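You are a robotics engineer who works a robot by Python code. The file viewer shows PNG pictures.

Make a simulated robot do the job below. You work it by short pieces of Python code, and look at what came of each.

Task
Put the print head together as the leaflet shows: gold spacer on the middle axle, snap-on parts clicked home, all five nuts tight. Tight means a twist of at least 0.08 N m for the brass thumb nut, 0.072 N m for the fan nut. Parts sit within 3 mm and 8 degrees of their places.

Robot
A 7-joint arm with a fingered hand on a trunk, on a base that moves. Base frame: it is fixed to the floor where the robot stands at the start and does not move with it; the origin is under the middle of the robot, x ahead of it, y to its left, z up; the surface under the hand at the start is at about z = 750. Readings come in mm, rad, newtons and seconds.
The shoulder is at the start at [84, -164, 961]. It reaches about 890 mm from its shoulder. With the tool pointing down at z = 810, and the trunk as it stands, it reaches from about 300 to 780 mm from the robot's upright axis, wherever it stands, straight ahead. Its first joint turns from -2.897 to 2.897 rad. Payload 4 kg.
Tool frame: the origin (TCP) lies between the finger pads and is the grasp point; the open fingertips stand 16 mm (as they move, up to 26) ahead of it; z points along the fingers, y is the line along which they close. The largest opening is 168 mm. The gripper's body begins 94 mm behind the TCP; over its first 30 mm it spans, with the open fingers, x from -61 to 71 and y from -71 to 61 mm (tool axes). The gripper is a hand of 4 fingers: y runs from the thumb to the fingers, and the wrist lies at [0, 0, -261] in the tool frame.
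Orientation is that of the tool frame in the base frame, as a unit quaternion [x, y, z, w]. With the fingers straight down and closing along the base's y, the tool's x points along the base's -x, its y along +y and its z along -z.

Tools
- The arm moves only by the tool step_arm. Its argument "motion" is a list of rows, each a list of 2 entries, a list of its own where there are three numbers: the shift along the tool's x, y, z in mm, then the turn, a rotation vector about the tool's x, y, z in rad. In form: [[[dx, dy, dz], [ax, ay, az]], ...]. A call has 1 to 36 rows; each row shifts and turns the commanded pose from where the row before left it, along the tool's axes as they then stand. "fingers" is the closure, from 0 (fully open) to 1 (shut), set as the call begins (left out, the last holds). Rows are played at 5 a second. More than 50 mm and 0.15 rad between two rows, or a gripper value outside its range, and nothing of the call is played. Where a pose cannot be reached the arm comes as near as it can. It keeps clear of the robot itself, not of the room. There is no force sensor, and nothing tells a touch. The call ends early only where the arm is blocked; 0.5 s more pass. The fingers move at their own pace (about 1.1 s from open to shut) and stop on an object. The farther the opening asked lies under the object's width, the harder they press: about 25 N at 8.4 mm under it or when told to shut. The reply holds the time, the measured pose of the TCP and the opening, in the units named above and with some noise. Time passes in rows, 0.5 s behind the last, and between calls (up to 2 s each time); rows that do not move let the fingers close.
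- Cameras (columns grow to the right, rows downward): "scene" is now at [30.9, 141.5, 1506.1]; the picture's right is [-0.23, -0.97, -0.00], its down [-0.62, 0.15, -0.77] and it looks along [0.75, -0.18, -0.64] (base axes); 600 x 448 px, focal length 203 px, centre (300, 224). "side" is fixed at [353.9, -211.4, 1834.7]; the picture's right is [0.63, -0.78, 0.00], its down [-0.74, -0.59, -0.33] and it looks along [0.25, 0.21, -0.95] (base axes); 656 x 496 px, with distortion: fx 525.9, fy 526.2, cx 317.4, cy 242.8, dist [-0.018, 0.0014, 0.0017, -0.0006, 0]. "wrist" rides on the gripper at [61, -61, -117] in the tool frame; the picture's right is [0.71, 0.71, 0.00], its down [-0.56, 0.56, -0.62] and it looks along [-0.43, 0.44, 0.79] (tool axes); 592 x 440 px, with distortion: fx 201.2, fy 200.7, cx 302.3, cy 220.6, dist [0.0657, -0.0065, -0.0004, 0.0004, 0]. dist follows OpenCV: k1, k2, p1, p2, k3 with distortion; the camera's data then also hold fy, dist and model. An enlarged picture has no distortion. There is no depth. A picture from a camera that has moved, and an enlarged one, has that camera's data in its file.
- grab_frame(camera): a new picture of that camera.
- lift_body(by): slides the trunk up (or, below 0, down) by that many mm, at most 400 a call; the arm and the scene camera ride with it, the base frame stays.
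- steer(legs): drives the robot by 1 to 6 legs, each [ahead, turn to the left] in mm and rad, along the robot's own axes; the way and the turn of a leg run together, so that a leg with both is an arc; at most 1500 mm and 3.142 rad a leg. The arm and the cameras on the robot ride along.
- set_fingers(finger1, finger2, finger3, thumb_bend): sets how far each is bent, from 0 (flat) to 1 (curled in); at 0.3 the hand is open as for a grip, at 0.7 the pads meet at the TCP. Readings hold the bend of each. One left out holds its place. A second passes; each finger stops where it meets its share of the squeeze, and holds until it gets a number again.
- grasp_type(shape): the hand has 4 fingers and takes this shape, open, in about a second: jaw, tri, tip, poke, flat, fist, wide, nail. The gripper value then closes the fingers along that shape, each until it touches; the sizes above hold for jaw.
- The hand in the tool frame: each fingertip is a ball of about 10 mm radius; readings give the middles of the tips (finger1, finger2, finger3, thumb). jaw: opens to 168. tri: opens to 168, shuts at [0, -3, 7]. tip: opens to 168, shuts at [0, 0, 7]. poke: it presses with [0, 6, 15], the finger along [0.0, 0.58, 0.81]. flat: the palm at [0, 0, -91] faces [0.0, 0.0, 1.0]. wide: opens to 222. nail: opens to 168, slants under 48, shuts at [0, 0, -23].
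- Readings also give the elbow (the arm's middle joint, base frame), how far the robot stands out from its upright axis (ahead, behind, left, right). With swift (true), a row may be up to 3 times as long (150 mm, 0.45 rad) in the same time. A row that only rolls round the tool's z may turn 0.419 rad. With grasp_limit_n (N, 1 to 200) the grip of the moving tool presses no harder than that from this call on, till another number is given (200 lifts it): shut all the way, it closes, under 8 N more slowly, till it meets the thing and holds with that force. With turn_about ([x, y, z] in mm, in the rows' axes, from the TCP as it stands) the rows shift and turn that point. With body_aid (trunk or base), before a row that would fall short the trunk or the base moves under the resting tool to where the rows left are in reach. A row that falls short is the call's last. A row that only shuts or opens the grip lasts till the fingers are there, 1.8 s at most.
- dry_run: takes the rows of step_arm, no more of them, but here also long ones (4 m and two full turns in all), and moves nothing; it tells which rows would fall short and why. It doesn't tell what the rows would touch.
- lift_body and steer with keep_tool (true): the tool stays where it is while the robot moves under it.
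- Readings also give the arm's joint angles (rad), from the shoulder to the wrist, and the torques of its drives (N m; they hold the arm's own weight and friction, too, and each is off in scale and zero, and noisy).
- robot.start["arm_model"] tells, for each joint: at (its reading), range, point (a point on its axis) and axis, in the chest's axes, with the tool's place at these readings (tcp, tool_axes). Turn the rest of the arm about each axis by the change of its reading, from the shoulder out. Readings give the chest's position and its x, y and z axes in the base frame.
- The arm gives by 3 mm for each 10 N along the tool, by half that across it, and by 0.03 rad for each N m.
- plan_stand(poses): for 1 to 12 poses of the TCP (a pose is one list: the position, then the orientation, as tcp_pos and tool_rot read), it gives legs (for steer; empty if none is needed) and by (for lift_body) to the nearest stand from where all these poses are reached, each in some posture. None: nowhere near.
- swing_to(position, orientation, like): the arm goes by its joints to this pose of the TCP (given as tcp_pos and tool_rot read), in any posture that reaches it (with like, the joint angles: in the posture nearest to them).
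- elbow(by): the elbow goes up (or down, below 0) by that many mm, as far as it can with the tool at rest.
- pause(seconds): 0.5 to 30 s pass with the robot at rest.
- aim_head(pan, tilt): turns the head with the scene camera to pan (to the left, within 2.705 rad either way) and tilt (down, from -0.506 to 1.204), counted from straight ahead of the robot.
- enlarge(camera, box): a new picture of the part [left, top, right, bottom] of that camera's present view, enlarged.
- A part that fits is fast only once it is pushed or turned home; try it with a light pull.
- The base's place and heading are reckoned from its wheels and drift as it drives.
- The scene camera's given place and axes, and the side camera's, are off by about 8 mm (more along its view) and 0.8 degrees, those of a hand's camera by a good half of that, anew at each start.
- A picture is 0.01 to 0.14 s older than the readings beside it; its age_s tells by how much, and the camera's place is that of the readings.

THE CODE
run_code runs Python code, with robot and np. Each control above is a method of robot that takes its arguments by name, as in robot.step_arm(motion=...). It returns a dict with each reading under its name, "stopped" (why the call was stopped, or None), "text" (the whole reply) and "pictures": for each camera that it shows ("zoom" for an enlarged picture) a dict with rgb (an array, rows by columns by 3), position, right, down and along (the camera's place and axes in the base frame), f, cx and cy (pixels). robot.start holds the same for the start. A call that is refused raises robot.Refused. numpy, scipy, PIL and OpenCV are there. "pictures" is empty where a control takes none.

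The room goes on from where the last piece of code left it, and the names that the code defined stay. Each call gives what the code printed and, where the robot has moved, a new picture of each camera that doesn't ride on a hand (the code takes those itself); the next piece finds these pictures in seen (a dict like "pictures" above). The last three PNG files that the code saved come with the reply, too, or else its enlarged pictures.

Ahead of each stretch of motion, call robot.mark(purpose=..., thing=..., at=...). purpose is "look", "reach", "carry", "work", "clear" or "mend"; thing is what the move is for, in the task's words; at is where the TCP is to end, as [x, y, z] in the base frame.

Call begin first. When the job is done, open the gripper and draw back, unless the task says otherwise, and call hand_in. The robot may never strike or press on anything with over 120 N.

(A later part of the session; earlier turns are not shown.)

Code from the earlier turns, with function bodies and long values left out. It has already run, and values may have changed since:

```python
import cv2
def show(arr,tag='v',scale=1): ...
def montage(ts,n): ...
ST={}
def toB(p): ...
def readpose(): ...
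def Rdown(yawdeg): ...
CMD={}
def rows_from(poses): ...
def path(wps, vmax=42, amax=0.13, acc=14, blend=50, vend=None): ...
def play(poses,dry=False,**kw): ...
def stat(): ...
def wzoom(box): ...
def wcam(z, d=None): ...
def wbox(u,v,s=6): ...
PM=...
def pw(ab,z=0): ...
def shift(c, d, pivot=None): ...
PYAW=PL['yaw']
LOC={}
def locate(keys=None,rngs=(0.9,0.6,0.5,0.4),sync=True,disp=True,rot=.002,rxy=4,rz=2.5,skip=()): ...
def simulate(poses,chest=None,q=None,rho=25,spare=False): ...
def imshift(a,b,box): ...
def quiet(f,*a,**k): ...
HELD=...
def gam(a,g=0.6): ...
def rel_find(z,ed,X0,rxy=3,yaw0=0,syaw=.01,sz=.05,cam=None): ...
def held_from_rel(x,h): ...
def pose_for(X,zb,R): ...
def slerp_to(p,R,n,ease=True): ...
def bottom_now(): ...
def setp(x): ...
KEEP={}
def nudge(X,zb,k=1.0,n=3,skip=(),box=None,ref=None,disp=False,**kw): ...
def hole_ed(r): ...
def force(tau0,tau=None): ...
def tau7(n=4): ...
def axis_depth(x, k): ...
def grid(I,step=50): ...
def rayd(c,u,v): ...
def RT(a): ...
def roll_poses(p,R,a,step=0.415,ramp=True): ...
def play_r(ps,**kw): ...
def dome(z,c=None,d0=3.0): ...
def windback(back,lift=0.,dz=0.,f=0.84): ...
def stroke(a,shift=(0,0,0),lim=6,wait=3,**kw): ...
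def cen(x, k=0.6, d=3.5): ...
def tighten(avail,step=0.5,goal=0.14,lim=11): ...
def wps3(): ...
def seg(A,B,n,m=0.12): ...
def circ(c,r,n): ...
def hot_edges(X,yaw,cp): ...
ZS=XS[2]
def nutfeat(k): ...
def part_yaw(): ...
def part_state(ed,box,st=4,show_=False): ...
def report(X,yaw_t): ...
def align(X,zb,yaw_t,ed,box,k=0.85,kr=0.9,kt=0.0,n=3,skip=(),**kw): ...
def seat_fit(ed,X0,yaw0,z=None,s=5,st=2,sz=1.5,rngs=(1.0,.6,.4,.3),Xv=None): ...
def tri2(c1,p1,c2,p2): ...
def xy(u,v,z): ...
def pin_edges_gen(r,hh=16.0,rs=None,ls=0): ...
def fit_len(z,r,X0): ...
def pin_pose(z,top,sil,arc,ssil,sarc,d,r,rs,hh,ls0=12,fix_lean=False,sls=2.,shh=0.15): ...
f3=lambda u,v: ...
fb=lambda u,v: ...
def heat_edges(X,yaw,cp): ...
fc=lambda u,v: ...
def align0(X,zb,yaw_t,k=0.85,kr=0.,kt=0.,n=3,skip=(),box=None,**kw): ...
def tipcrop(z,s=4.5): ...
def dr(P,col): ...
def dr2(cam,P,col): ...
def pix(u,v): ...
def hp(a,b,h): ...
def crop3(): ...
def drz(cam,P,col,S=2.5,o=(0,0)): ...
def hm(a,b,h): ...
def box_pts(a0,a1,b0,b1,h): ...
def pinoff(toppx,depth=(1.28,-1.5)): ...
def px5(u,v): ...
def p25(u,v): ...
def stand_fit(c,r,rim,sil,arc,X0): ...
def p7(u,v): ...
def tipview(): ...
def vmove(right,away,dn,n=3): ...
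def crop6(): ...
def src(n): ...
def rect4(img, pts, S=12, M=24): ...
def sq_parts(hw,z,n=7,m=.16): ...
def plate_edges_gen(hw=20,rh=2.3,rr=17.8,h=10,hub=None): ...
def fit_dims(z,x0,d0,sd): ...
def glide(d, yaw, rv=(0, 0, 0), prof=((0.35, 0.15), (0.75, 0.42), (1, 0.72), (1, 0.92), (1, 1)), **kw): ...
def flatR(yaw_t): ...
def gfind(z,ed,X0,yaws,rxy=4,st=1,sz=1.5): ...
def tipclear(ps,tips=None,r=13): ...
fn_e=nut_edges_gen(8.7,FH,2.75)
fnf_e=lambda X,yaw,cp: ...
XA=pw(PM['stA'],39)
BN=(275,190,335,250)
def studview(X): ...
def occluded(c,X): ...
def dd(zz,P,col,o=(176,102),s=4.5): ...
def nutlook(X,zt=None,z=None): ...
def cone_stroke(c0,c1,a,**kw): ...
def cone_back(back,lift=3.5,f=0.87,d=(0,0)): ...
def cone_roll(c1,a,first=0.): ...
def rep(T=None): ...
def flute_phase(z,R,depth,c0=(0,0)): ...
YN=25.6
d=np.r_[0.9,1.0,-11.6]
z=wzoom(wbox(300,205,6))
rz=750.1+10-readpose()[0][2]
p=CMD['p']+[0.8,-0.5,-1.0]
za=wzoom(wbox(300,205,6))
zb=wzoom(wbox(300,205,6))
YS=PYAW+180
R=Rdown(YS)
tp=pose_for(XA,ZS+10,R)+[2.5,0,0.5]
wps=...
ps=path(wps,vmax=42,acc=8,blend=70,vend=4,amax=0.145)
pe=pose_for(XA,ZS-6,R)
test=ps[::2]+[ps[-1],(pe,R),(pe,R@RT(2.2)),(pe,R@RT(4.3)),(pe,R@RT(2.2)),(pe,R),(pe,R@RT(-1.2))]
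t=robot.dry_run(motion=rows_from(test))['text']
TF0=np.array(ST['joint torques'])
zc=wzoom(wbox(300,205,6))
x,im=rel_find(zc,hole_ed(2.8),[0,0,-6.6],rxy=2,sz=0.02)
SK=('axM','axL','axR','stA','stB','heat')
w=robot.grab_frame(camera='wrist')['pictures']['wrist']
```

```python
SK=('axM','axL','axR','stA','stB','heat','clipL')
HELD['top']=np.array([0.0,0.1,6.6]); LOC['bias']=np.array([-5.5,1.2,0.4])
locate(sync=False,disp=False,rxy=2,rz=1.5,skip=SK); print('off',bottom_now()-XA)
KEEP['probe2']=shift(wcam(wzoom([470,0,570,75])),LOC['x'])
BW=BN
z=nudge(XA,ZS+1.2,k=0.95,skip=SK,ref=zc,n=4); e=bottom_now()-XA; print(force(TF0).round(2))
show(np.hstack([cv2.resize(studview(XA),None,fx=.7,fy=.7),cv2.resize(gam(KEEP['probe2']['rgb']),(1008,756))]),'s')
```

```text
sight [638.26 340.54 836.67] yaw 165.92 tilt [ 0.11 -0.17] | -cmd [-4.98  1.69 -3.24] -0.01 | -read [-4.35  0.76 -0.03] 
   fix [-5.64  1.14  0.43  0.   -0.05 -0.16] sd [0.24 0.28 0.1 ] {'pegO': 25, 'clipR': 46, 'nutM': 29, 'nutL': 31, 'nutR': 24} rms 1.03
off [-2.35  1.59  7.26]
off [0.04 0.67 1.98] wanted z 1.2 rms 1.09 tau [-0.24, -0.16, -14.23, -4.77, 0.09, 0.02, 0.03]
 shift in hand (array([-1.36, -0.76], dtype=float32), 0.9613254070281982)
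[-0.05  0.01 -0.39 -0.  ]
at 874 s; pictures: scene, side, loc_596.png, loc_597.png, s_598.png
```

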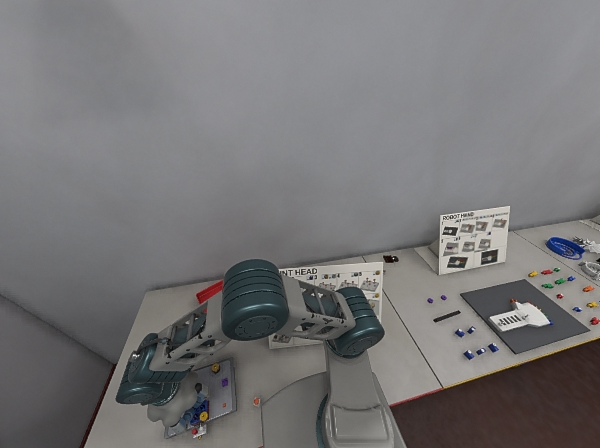

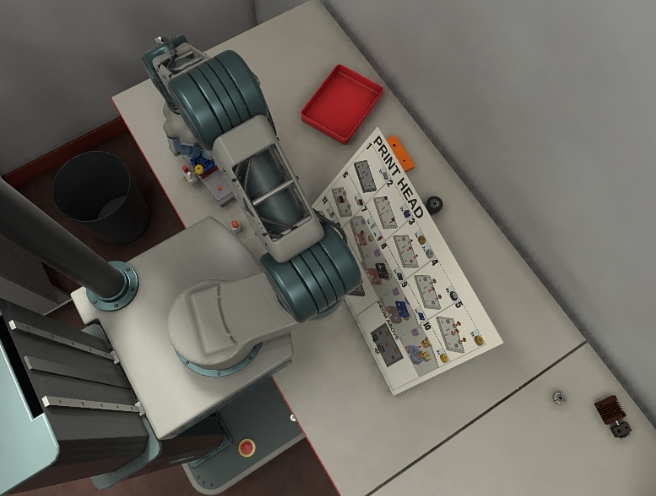

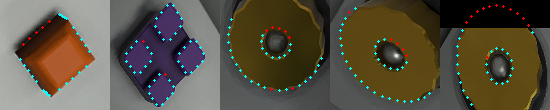

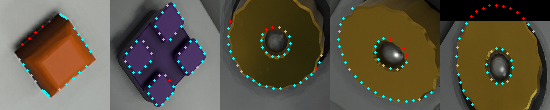

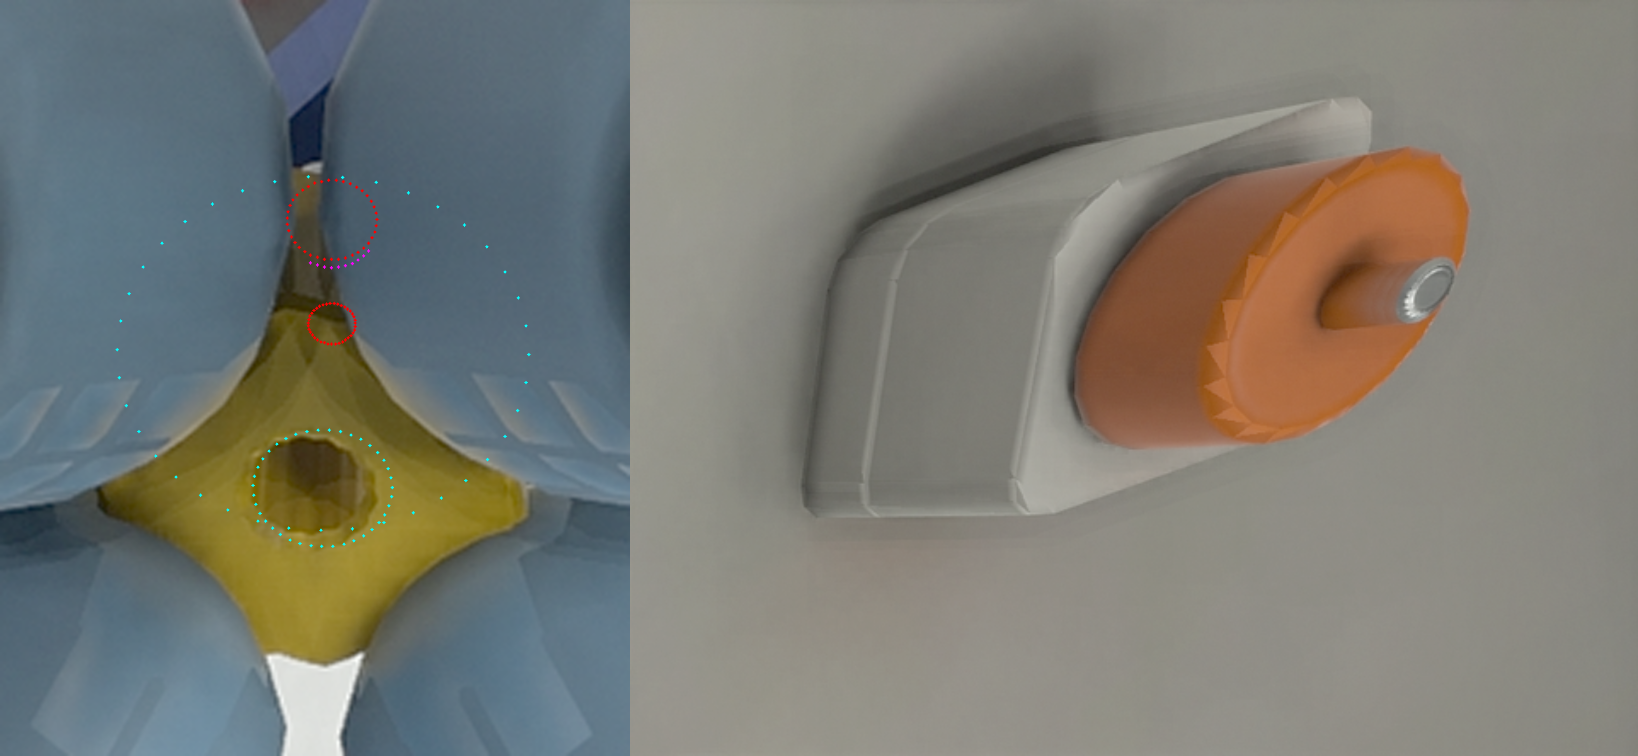

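```python
x,im=rel_find(z,hole_ed(2.8),[0,0,-6.7],rxy=1.5,sz=0.02); print(CMD['R'].T@x[:3])
HELD['top']=np.array([-0.25,-0.25,6.7]); print('off',bottom_now()-XA); zc=z
z=nudge(XA,ZS-2.5,k=0.85,skip=SK,ref=zc); F=force(TF0); print(F.round(2))
if F[2]<2.0:
    z=nudge(XA,ZS-5.8,k=0.5,skip=SK,ref=zc); F=force(TF0); print(F.round(2))
show(studview(XA),'s')
```

```text
rel [-0.49 -0.45 -6.7   0.  ] along tool [0.56 0.36 6.7 ] n 22 rms 1.15
[0.56 0.36 6.7 ]
off [0.44 0.83 1.88]
off [-0.    0.37 -1.87] wanted z -2.5 rms 1.03 tau [-0.28, -0.19, -14.24, -4.61, 0.04, 0.03, 0.03]
 shift in hand (array([0.31, 0.55], dtype=float32), 0.9658914804458618)
[ 0.14  0.07 -0.25 -0.  ]
off [-0.14  0.17 -5.73] wanted z -5.8 rms 1.12 tau [-0.32, -0.04, -14.14, -4.76, -0.02, -0.09, 0.04]
 shift in hand (array([ 0.77, -0.78], dtype=float32), 0.9443731307983398)
[ 0.12 -0.41  0.18  0.01]
at 876 s; pictures: scene, side, loc_599.png, loc_600.png, s_601.png
```

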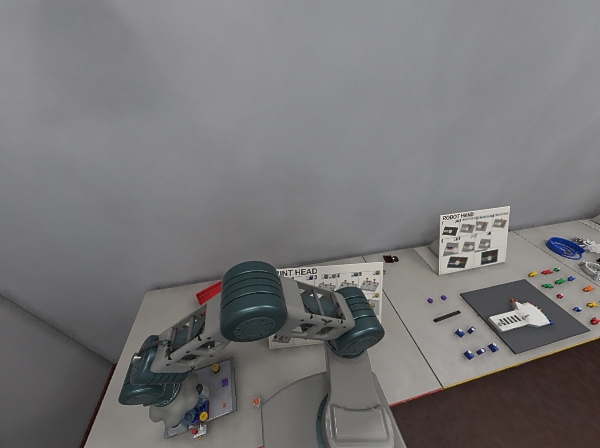

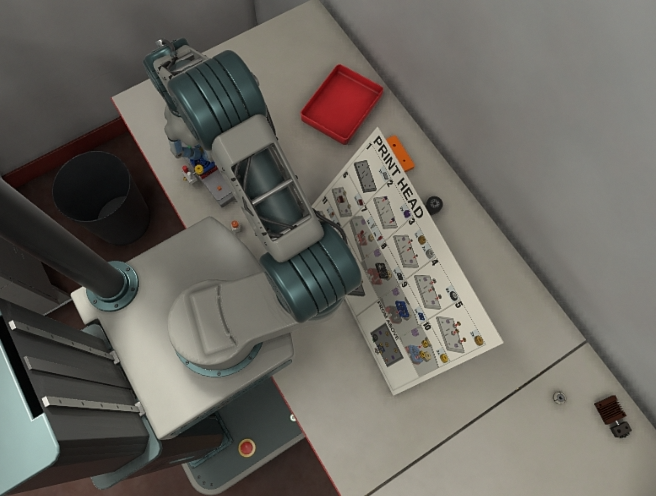

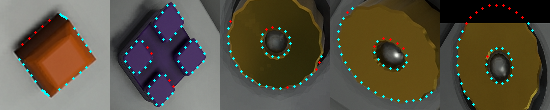

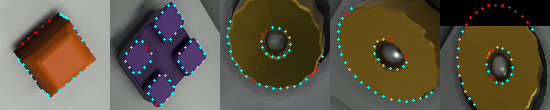

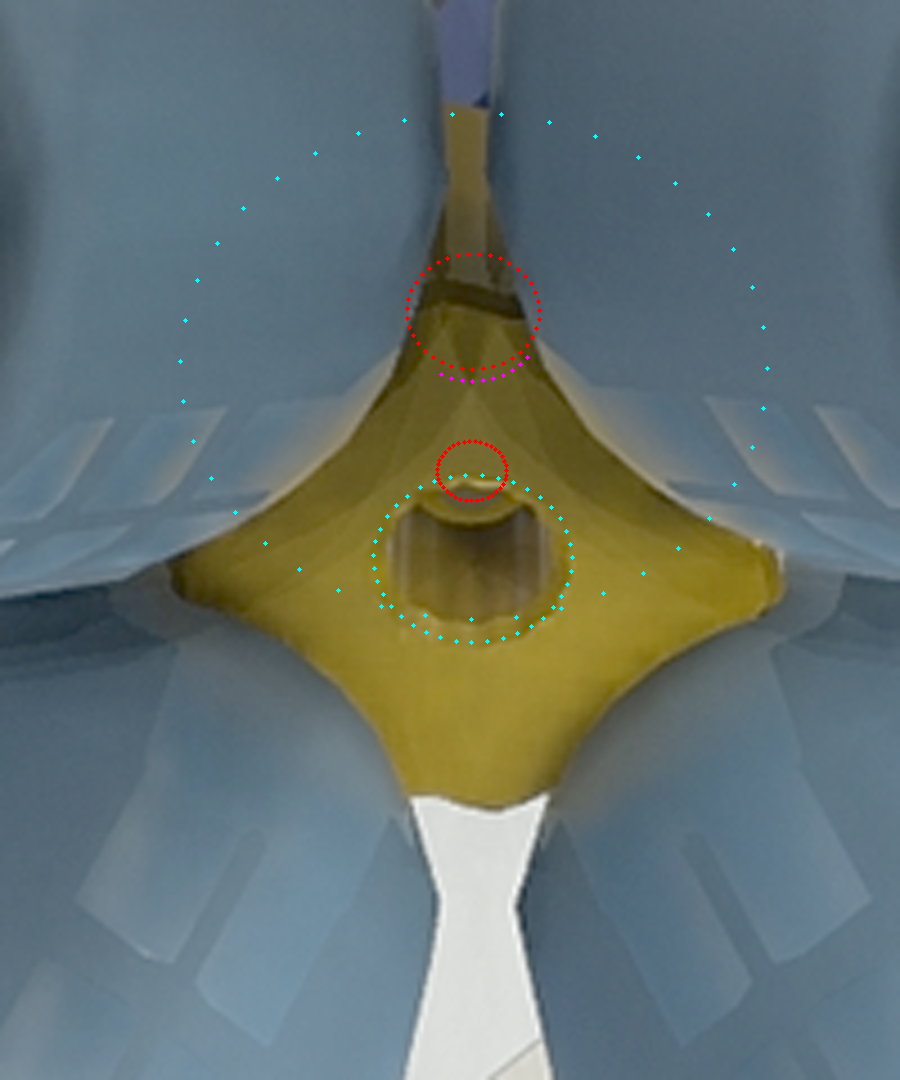

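```python
robot.mark(purpose='work',thing='second fan nut',at=list(toB(np.r_[XA[:2],829.])))
CMD['p']=LOC['p'].copy(); p,R=CMD['p'].copy(),CMD['R'].copy()
play_r([(p-[0,0,.7],R),(p-[0,0,1.1],R@RT(0.1)),(p-[0,0,1.2],R@RT(0.25))]); print(force(TF0).round(2),ST['joint torques'][6])
p,R=CMD['p'].copy(),CMD['R'].copy(); q=np.r_[XA[:2],835.8]
play_r([(p+[0,0,0.6],R),(np.r_[q[:2],825],R),(np.r_[q[:2],830],R),(q,R)],fingers=0.87,grasp_limit_n=25); stat(); TFb=list(ST['joint torques'])
quiet(locate,sync=False,disp=False,skip=SK); print(LOC['p'],LOC['p']-CMD['p'],LOC['rms'],XA)
z,c,im=nutlook(XA,zt=816.5); show(np.hstack([im[:,200:1000],cv2.resize(gam(z['rgb']),(1066,800))]),'nut')
```

```text
[-0.11 -1.36  2.66 -0.  ] 0.03
t 879.2 read-cmd [ 3.76 -0.74 -1.4 ] [-0.1   0.03  0.33] cmd [640.55 338.93 835.8 ] 151.6 w 22.7 tips [0.5, 20.8, 5.9] [0.5, -19.9, 6.5] 
 q [0.253, -1.848, 0.728, 1.616, 0.002, 0.801, -1.391] tau [-0.49, 0.21, -13.92, -5.07, -0.03, 0.1, 0.01] chest z 1100.3
[640.55 338.22 835.23] [ 0.01 -0.71 -0.57] 1.0984106265580238 [640.55 338.93 812.81]
at 879 s; pictures: scene, side, loc_602.png, nut_603.png
```

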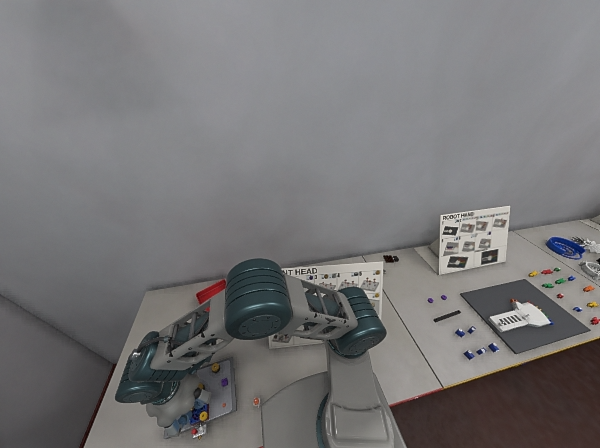

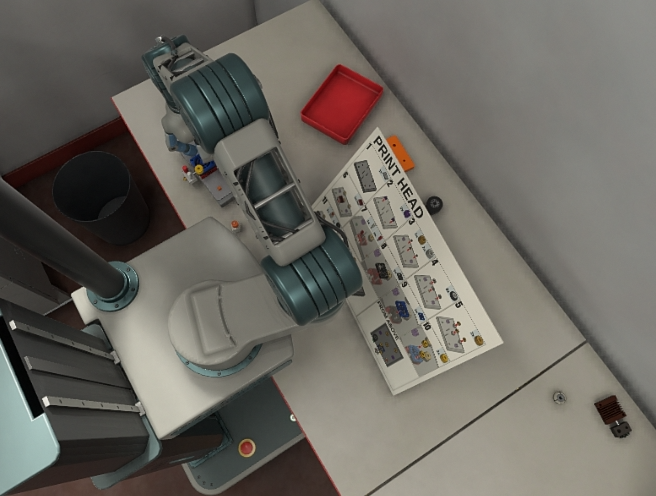

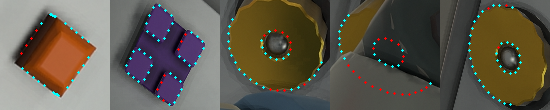

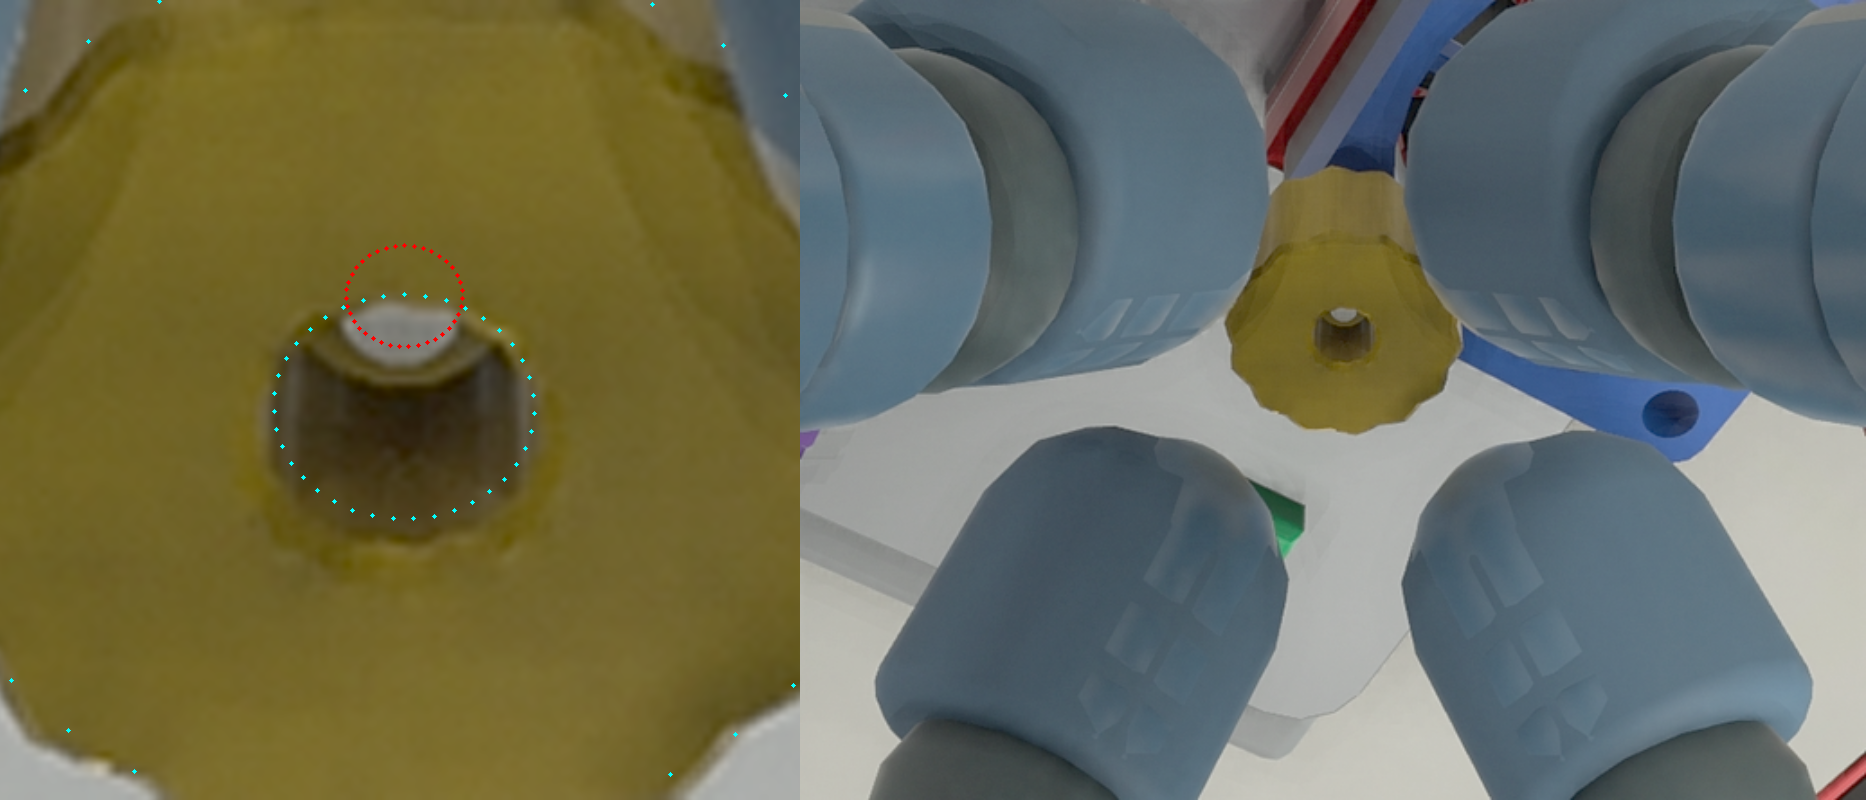

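```python
def cone_go(X,zt,a,dz,press=4.2):
    p,R=CMD['p'].copy(),CMD['R'].copy(); c0=np.r_[X[:2],zt+17.5-press]
    ps=[(np.r_[c0[:2],p[2]*.9+c0[2]*.1],R),(np.r_[c0[:2],p[2]*.4+c0[2]*.6],R),(c0,R)]
    rp=roll_poses(c0,R,a); n=len(rp); c1=c0+[-0.15*a,-0.07*a,-dz]
    ps+=[(c0+(c1-c0)*(i+1)/n,Rr) for i,(q,Rr) in enumerate(rp)]
    play_r(ps,fingers=1.0,grasp_limit_n=25); rep()
def look_sync(X,zt,skip=('axM','axL','axR','stA','stB','heat')):
    global TFb
    TFb=list(ST['joint torques']); quiet(locate,sync=False,disp=False,skip=skip); print('sight',LOC['p'],'-cmd',LOC['p']-CMD['p'],'-read',LOC['p']-readpose()[0],round(LOC['rms'],2))
    if np.abs(LOC['p']-CMD['p']).max()<4.5: CMD['p']=LOC['p'].copy()
    else: raise RuntimeError('check')
    return nutlook(X,zt=zt)[2]
CMD['p']=LOC['p'].copy(); zt=816.4; ims=[]
for a in (4.15,5.6,5.6):
    cone_go(XA,zt,a,a*0.1); zt-=a*0.1
    assert ST['joint torques'][6]<0.13
    cone_back(5.6,lift=6.0,d=(0.15*a,0.07*a)); LOC['bias']=np.array([-4.,-0.5,1.0]); ims.append(look_sync(XA,zt)[150:650,350:850])
show(np.hstack(ims),'nut')
```

```text
yaw -86.2 F [0.39 0.06 7.87 0.06] J7 0.07 q7 2.744 read [642.31 339.79 833.7 ] tips [[10.0, 0.3, 7.7], [-0.4, 8.6, 6.7], [-10.6, 0.2, 7.8], [-0.7, -7.8, 7.7]]
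F [-0.22 -0.38 -0.22  0.05] read [643.91 338.99 837.1 ] q7 -2.838
sight [640.53 338.23 835.58] -cmd [-0.02 -0.7   0.3 ] -read [-3.38 -0.76 -1.52] 1.2
yaw -86.2 F [ 3.49 -1.45  7.46 -0.01] J7 0.07 q7 2.745 read [644.21 339.09 833.9 ] tips [[9.0, 0.3, 7.5], [0.7, 9.4, 7.4], [-8.6, -0.1, 7.7], [-0.4, -8.5, 6.8]]
F [ 0.06 -0.48  0.48 -0.01] read [642.81 338.58 836.7 ] q7 -2.827
sight [639.   338.51 835.55] -cmd [-1.55 -0.42  0.83] -read [-3.81 -0.07 -1.15] 1.06
yaw -86.2 F [-1.83 -2.51  5.34  0.05] J7 0.07 q7 2.745 read [643.01 338.99 831.1 ] tips [[8.8, -0.5, 7.1], [-0.4, 9.2, 6.0], [-8.9, 0.4, 6.0], [0.1, -8.8, 5.7]]
F [-0.19 -0.58  0.26  0.02] read [644.81 339.49 836.1 ] q7 -2.841
sight [641.98 339.32 834.81] -cmd [1.44 0.39 0.64] -read [-2.82 -0.17 -1.29] 1.21
at 904 s; pictures: scene, side, loc_605.png, loc_606.png, nut_607.png
```

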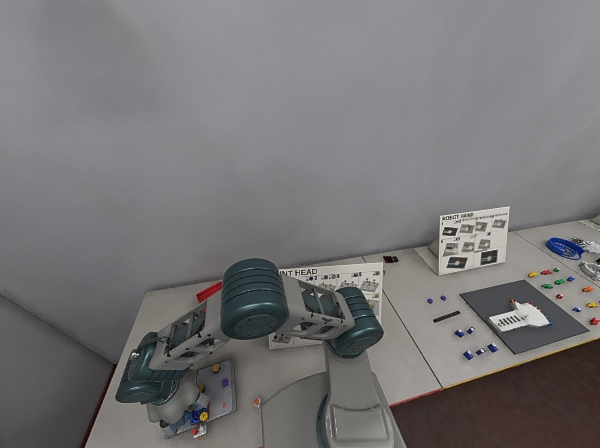

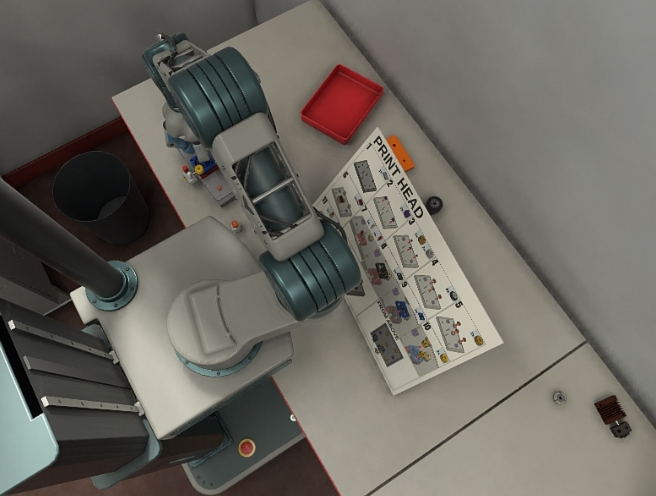

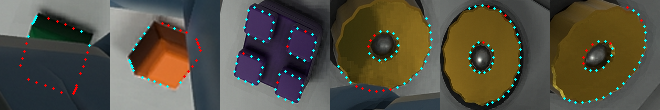

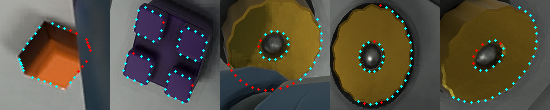

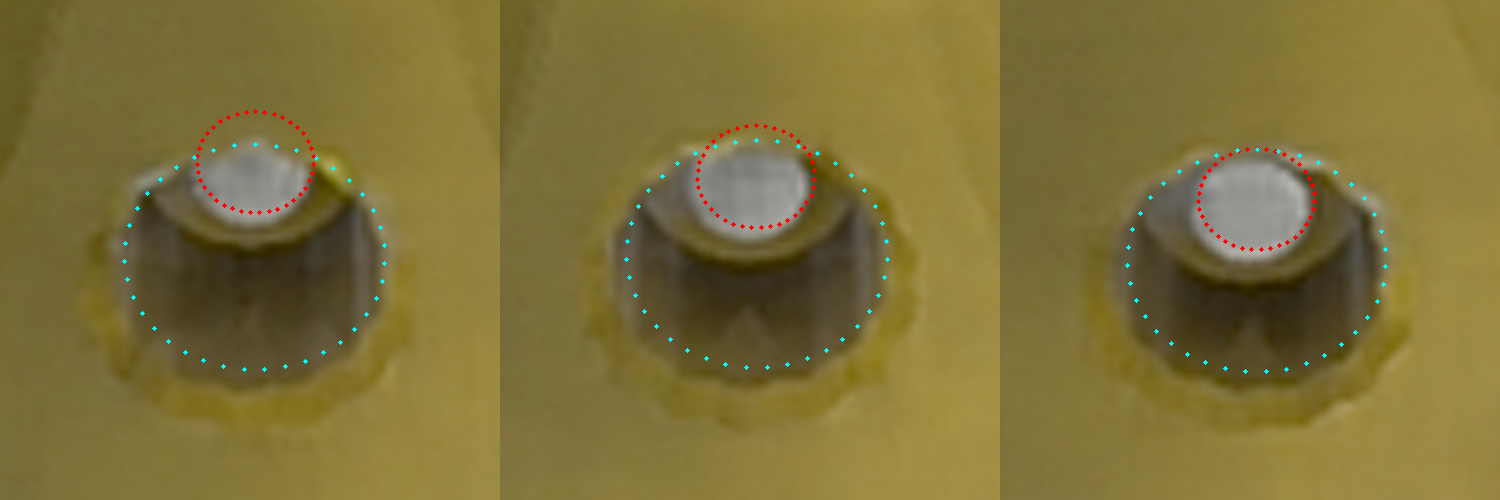

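```python
SK2=('axM','axL','axR','stA','stB','heat','pegG','pegO')
cone_go(XA,zt,5.6,0.56,press=4.8); zt-=0.56
assert ST['joint torques'][6]<0.13
cone_back(5.6,lift=6.3,d=(0.8,0.4)); im=look_sync(XA,zt,skip=SK2)[150:650,350:850]; show(im,'nut')
cone_go(XA,zt,2.4,0.25,press=7.0)
for k in range(6):
    if ST['joint torques'][6]>0.115: break
    a=min(0.54,2.80-ST['joint angles'][6])
    if a<0.1: break
    p,R=CMD['p'].copy(),CMD['R'].copy(); rp=roll_poses(p,R,a,step=0.28,ramp=False)
    play_r([(p+np.array([-.08,-.04,-.06])*(i+1)/len(rp),Rr) for i,(q,Rr) in enumerate(rp)]); rep()
```

```text
yaw -86.2 F [2.2  0.09 4.89 0.03] J7 0.08 q7 2.744 read [643.31 338.69 830.7 ] tips [[9.1, 0.3, 6.9], [-0.1, 8.2, 7.5], [-10.4, -0.1, 5.6], [0.4, -9.7, 5.7]]
F [ 0.51 -0.37  0.72  0.03] read [644.01 339.89 833.4 ] q7 -2.834
sight [640.08 339.25 833.8 ] -cmd [-0.43  0.32  0.49] -read [-3.93 -0.64  0.39] 1.19
yaw 97.2 F [ 0.17 -1.96  9.68 -0.06] J7 0.0 q7 -0.442 read [643.61 337.89 829.1 ] tips [[9.8, -0.6, 4.9], [-0.6, 10.7, 4.8], [-9.7, 0.0, 4.9], [0.5, -8.9, 6.2]]
yaw 66.2 F [ 1.49 -1.26 10.3  -0.01] J7 0.05 q7 0.099 read [643.41 338.39 829.3 ] tips [[11.0, 0.5, 5.4], [0.2, 11.8, 5.9], [-11.1, 0.4, 7.1], [-0.6, -9.1, 6.7]]
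yaw 35.3 F [ 0.34 -2.18  7.97 -0.03] J7 0.03 q7 0.639 read [643.71 338.29 828.5 ] tips [[10.6, 0.2, 5.7], [-0.5, 10.5, 5.5], [-10.4, -0.3, 6.5], [0.3, -8.9, 5.1]]
yaw 4.3 F [-1.04 -0.76  7.63 -0.05] J7 0.01 q7 1.171 read [643.21 338.29 828.3 ] tips [[9.4, 0.7, 4.3], [0.0, 9.7, 5.2], [-10.4, -0.3, 6.5], [-0.4, -7.7, 5.1]]
yaw -26.6 F [-1.02 -0.89  7.61 -0.  ] J7 0.06 q7 1.71 read [642.21 338.09 828.4 ] tips [[9.4, 0.7, 4.3], [0.0, 9.7, 5.2], [-10.4, -0.3, 6.5], [-0.4, -7.7, 5.1]]
yaw -57.5 F [-1.28 -0.8   6.62  0.01] J7 0.07 q7 2.246 read [642.21 338.29 828.4 ] tips [[9.4, 0.7, 4.3], [0.0, 9.7, 5.2], [-10.4, -0.3, 6.5], [-0.4, -7.7, 5.1]]
yaw -88.5 F [-1.68  1.32  5.63  0.02] J7 0.08 q7 2.784 read [642.41 338.59 828.3 ] tips [[9.4, 0.7, 4.3], [0.0, 9.7, 5.2], [-10.4, -0.3, 6.5], [-0.4, -7.7, 5.1]]
at 920 s; pictures: scene, side, loc_608.png, nut_609.png
```

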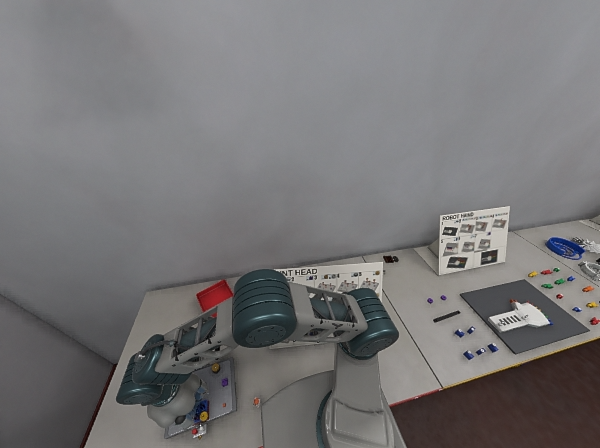

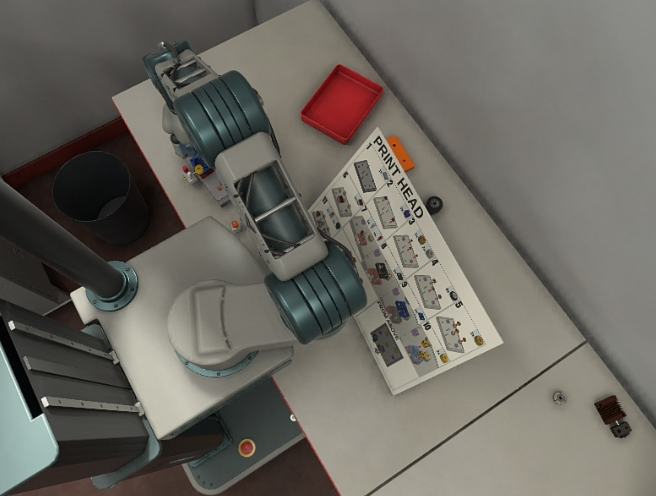

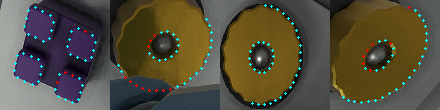

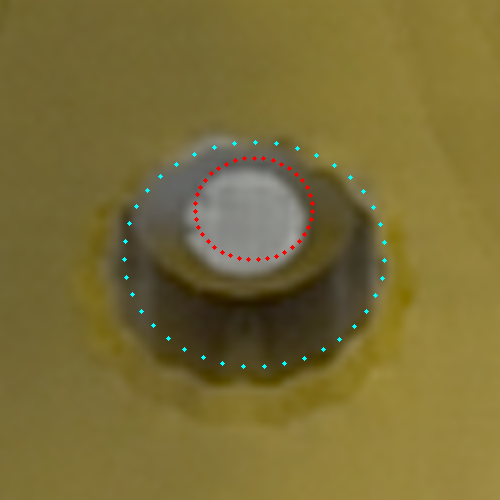

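```python
zt=813.8
cone_back(3.08,lift=8.5,d=(0.6,0.3))
LOC['bias']=np.array([-4.,0.5,1.0])
im=look_sync(XA,zt,skip=('axM','axL','axR','stA','stB','heat')); z=wzoom(wbox(300,205,6)); show(np.hstack([im[:,200:1000],cv2.resize(gam(z['rgb']),(1066,800))]),'nut')
```

```text
F [-0.12 -0.18 -0.42  0.01] read [643.01 339.79 833.3 ] q7 -0.281
sight [641.24 340.93 832.73] -cmd [0.94 2.11 0.03] -read [-1.76  1.14 -0.57] 0.84
at 923 s; pictures: scene, side, loc_610.png, nut_611.png
```

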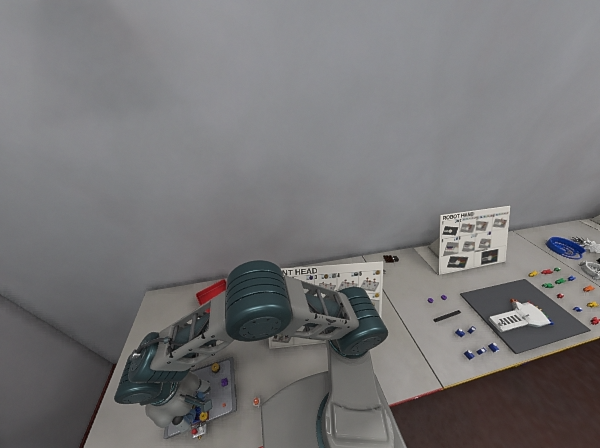

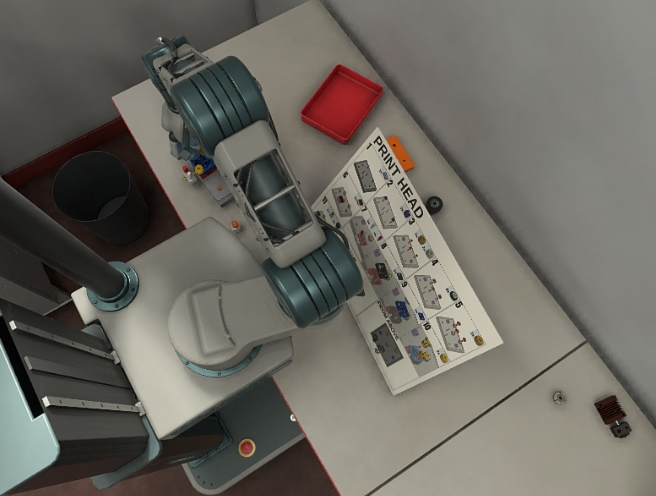

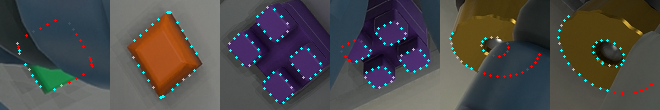

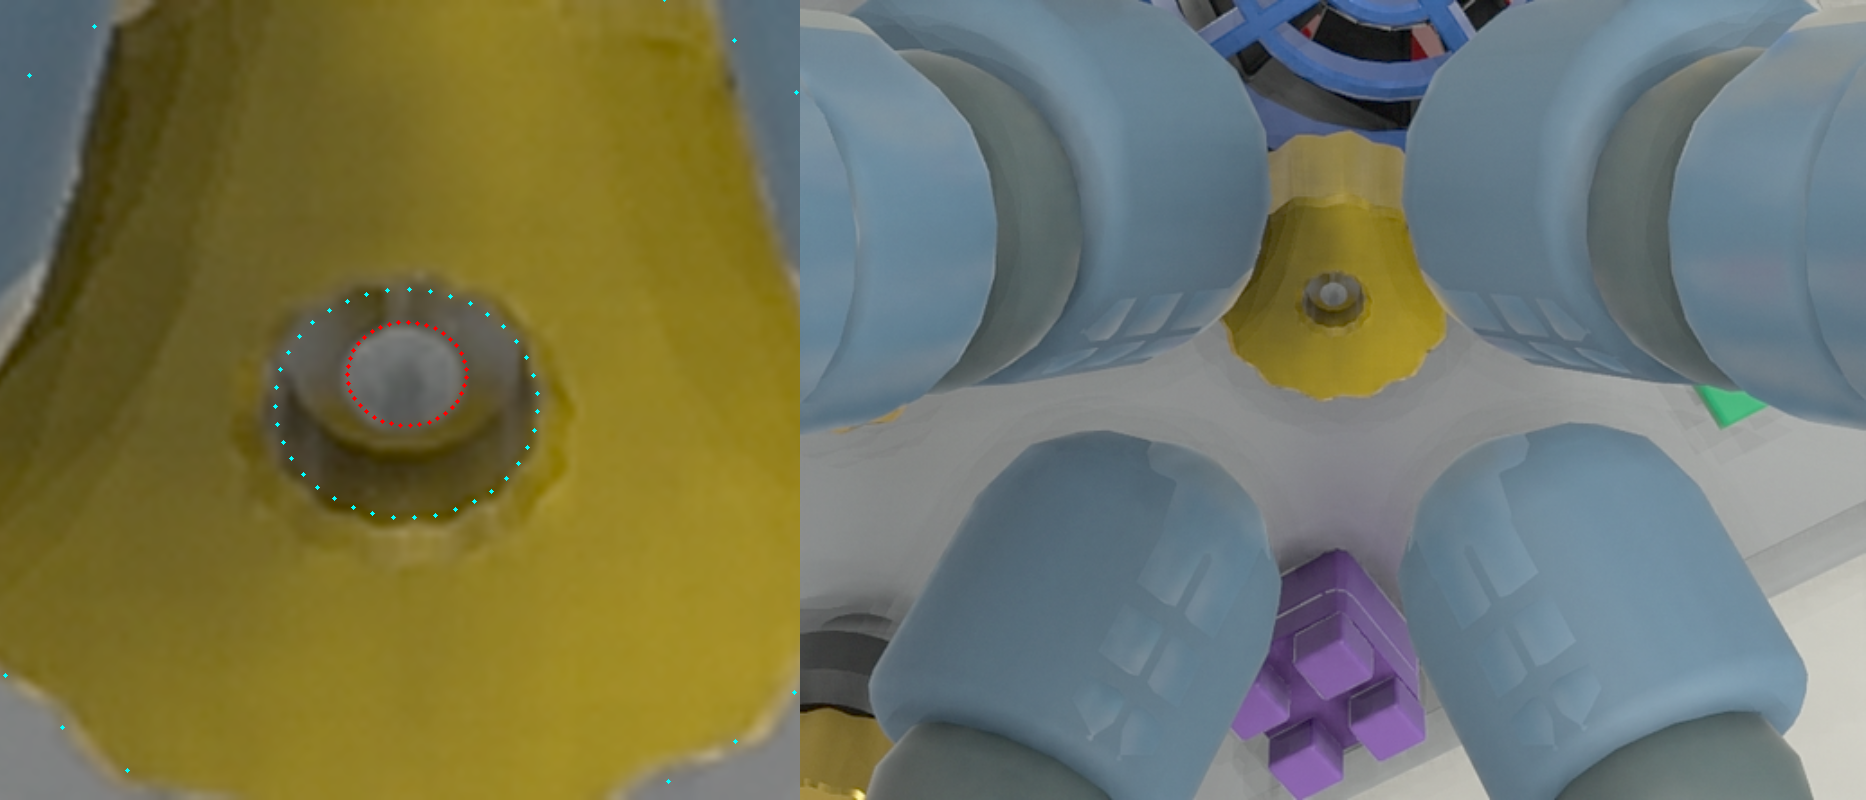

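```python
phA0=flute_phase(z,CMD['R'],18.9,c0=(XA-LOC['p'])[:2])
p,R=CMD['p'].copy(),CMD['R'].copy(); c=XA[:2]
play_r([(np.r_[c,831.5],R),(np.r_[c,829],R),(np.r_[c,826],R),(np.r_[c,823.5],R),(np.r_[c,822],R)],fingers=0.955,grasp_limit_n=25); rep()
z=wzoom(wbox(300,215,6)); show(gam(z['rgb']),'now')
```

```text
x [ -0.72  -1.93 -18.9 ] r 8.69 amp 0.19 phase 8.63 res 0.1
yaw 88.0 F [-0.13  0.62 10.29 -0.  ] J7 0.04 q7 -0.278 read [644.31 338.49 828.6 ] tips [[10.9, -0.4, 4.6], [-0.4, 10.7, 5.3], [-10.6, -0.4, 4.7], [0.2, -11.5, 5.1]]
at 924 s; pictures: scene, side, now_612.png
```

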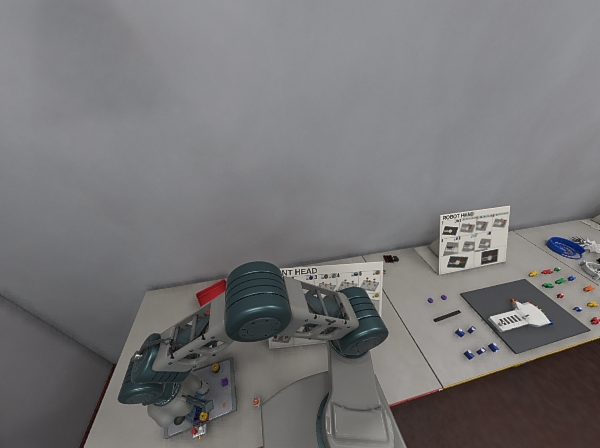

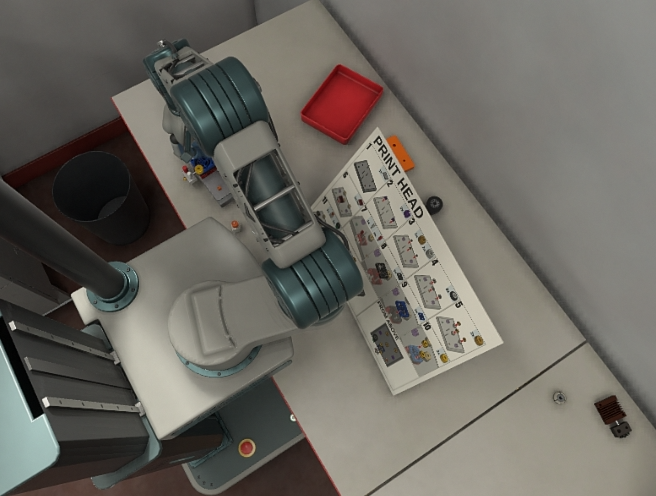

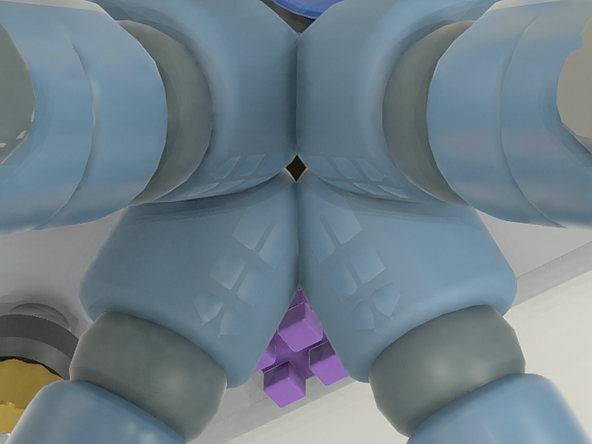

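```python
p,R=CMD['p'].copy(),CMD['R'].copy(); c=p-[0,0,3.5]
play_r([(p-[0,0,2],R),(c,R@RT(.08)),(c,R@RT(.25))]); t=tau7(2)[0]-0.03; rep(); print('twist',round(t,3)); last=t
for k in range(7):
    if t>0.14: break
    p,R=CMD['p'].copy(),CMD['R'].copy(); play_r(roll_poses(p,R,0.3 if t<0.06 else 0.15,step=0.16,ramp=False)); t=tau7(2)[0]-0.03; rep(); print('twist',round(t,3))
    if last>0.085 and t<last+0.01: break
    last=t
```

```text
yaw 73.7 F [-0.71 -1.07 17.73  0.02] J7 0.06 q7 -0.031 read [644.21 338.69 828.5 ] tips [[10.9, -0.4, 4.6], [0.0, 9.8, 5.1], [-11.6, -0.2, 3.7], [0.2, -11.5, 5.1]]
twist 0.05
yaw 56.5 F [ 1.07 -0.56 16.56  0.03] J7 0.07 q7 0.265 read [644.21 338.59 828.6 ] tips [[11.0, -0.4, 4.4], [0.0, 9.8, 5.1], [-11.6, -0.2, 3.7], [0.2, -11.5, 5.1]]
twist 0.05
yaw 39.3 F [-0.94 -1.35 18.44  0.05] J7 0.09 q7 0.564 read [644.51 338.49 828.8 ] tips [[11.0, -0.4, 4.4], [-0.6, 9.7, 4.2], [-11.6, -0.2, 3.7], [0.2, -11.5, 5.1]]
twist 0.045
yaw 22.1 F [-1.02 -0.82 16.44  0.02] J7 0.06 q7 0.86 read [644.41 338.39 829.1 ] tips [[11.0, -0.4, 4.4], [-0.6, 9.7, 4.2], [-11.6, -0.2, 3.7], [0.7, -10.5, 4.9]]
twist 0.025
yaw 4.9 F [-0.85 -0.93 18.64  0.04] J7 0.08 q7 1.155 read [642.61 337.89 828.4 ] tips [[11.0, -0.4, 4.4], [-0.6, 9.7, 4.2], [-11.6, -0.2, 3.7], [0.7, -10.5, 4.9]]
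twist 0.04
yaw -12.3 F [-0.84 -1.02 18.63  0.03] J7 0.07 q7 1.456 read [642.61 337.49 828.7 ] tips [[10.8, -0.1, 5.0], [-0.5, 8.7, 4.6], [-11.6, -0.2, 3.7], [0.7, -10.5, 4.9]]
twist 0.07
yaw -20.9 F [ 0.38  0.52 17.18  0.04] J7 0.08 q7 1.607 read [642.81 337.99 828.2 ] tips [[11.1, 0.4, 4.1], [-0.1, 9.6, 4.7], [-11.6, -0.2, 3.7], [0.0, -9.6, 4.2]]
twist 0.065
yaw -29.5 F [ 1.12  0.05 18.23  0.03] J7 0.07 q7 1.758 read [642.71 338.29 828.3 ] tips [[9.8, 0.4, 4.3], [-0.1, 9.6, 4.7], [-11.6, -0.2, 3.7], [0.0, -9.6, 4.2]]
twist 0.06
at 934 s; pictures: scene, side
```

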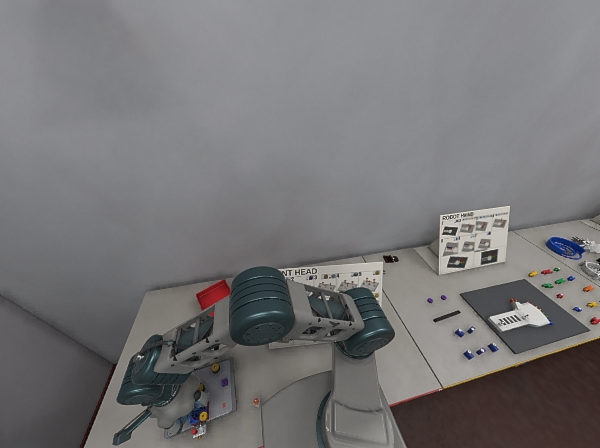

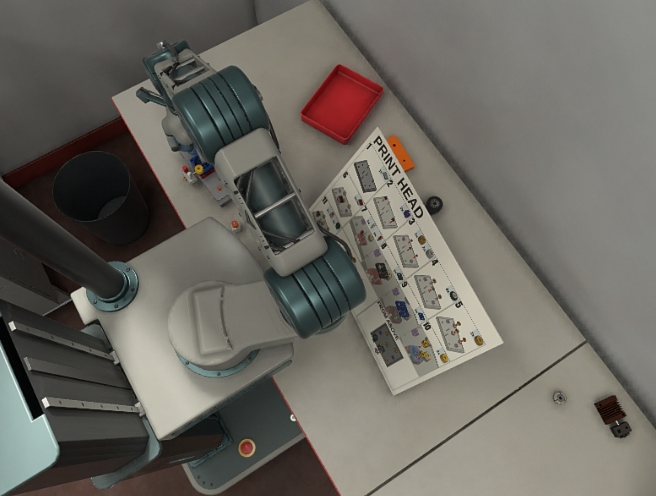

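```python
for k in range(4):
    a=min(0.27,2.82-ST['joint angles'][6])
    if a<0.08 or t>0.14: break
    p,R=CMD['p'].copy(),CMD['R'].copy(); play_r([(q-[0,0,.3*(i+1)],Rr) for i,(q,Rr) in enumerate(roll_poses(p,R,a,step=0.16,ramp=False))]); t=tau7(2)[0]-0.03; rep(); print('twist',round(t,3))
```

```text
yaw -44.9 F [-0.37  0.04 19.9   0.04] J7 0.08 q7 2.023 read [642.81 338.39 828.4 ] tips [[10.9, -0.1, 5.0], [-0.1, 9.6, 4.7], [-11.6, -0.2, 3.7], [-0.5, -9.9, 4.6]]
twist 0.07
yaw -60.4 F [ 1.88 -1.16 21.53  0.02] J7 0.06 q7 2.29 read [643.71 340.39 828.5 ] tips [[9.7, 0.0, 4.3], [-0.1, 9.6, 4.7], [-11.6, -0.2, 3.7], [-0.5, -10.3, 4.9]]
twist 0.04
yaw -75.9 F [ 0.97 -1.32 21.51  0.01] J7 0.05 q7 2.557 read [643.51 340.09 828.2 ] tips [[10.4, -0.9, 3.7], [-0.1, 9.6, 4.7], [-11.6, -0.2, 3.7], [-0.4, -9.9, 4.0]]
twist 0.035
yaw -90.9 F [ 1.54 -1.48 21.48  0.05] J7 0.09 q7 2.815 read [644.61 339.   827.3 ] tips [[11.4, 0.4, 3.8], [-0.1, 9.6, 4.7], [-11.6, -0.2, 3.7], [-0.4, -9.9, 4.0]]
twist 0.055
at 940 s; pictures: scene, side
```

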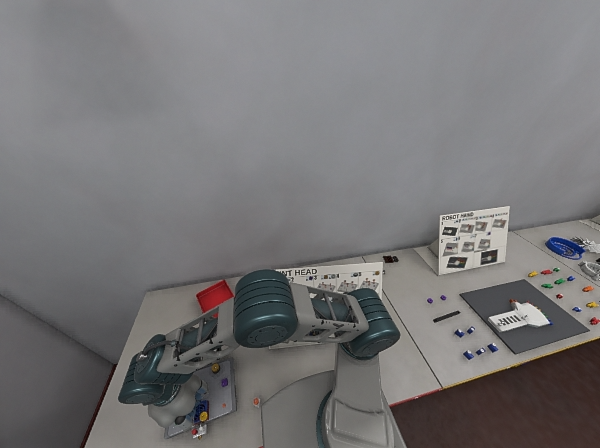

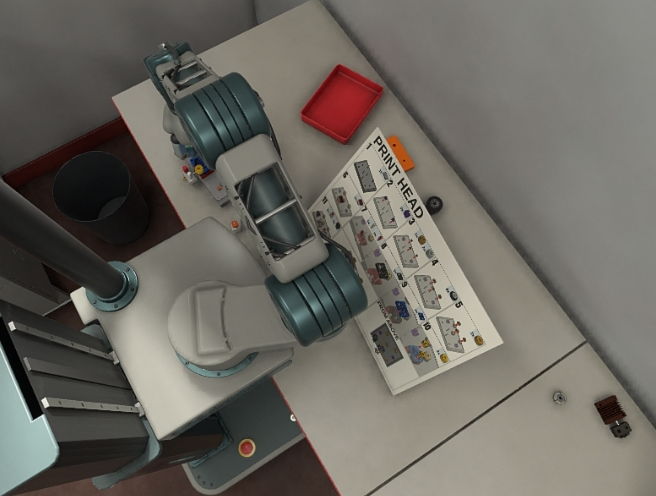

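```python
im1=im; print(CMD['p'])
p=CMD['p'].copy(); R=CMD['R']; up=np.array([0.3,0.2,832.3-p[2]])
play_r([(p+up*.45,R),(p+up*.9,R)])
p1=p+up; play_r([(p1,R)]+roll_poses(p1,R,-np.radians(88+90.9)),fingers=0.87)
im=look_sync(XA,zt,skip=('axM','axL','axR','stA','stB','heat')); z=wzoom(wbox(300,205,6)); show(np.hstack([im1[:,200:1000],im[:,200:1000]]),'nut')
phA1=flute_phase(z,CMD['R'],LOC['p'][2]-813.7,c0=(XA-LOC['p'])[:2])
```

```text
[640.55 338.93 816.1 ]
sight [641.75 339.05 832.  ] -cmd [ 0.91 -0.07 -0.3 ] -read [-1.96  1.77 -1.3 ] 0.78
x [ -1.01  -0.04 -18.29] r 8.74 amp 0.2 phase -9.54 res 0.05
at 944 s; pictures: scene, side, loc_613.png, nut_614.png
```

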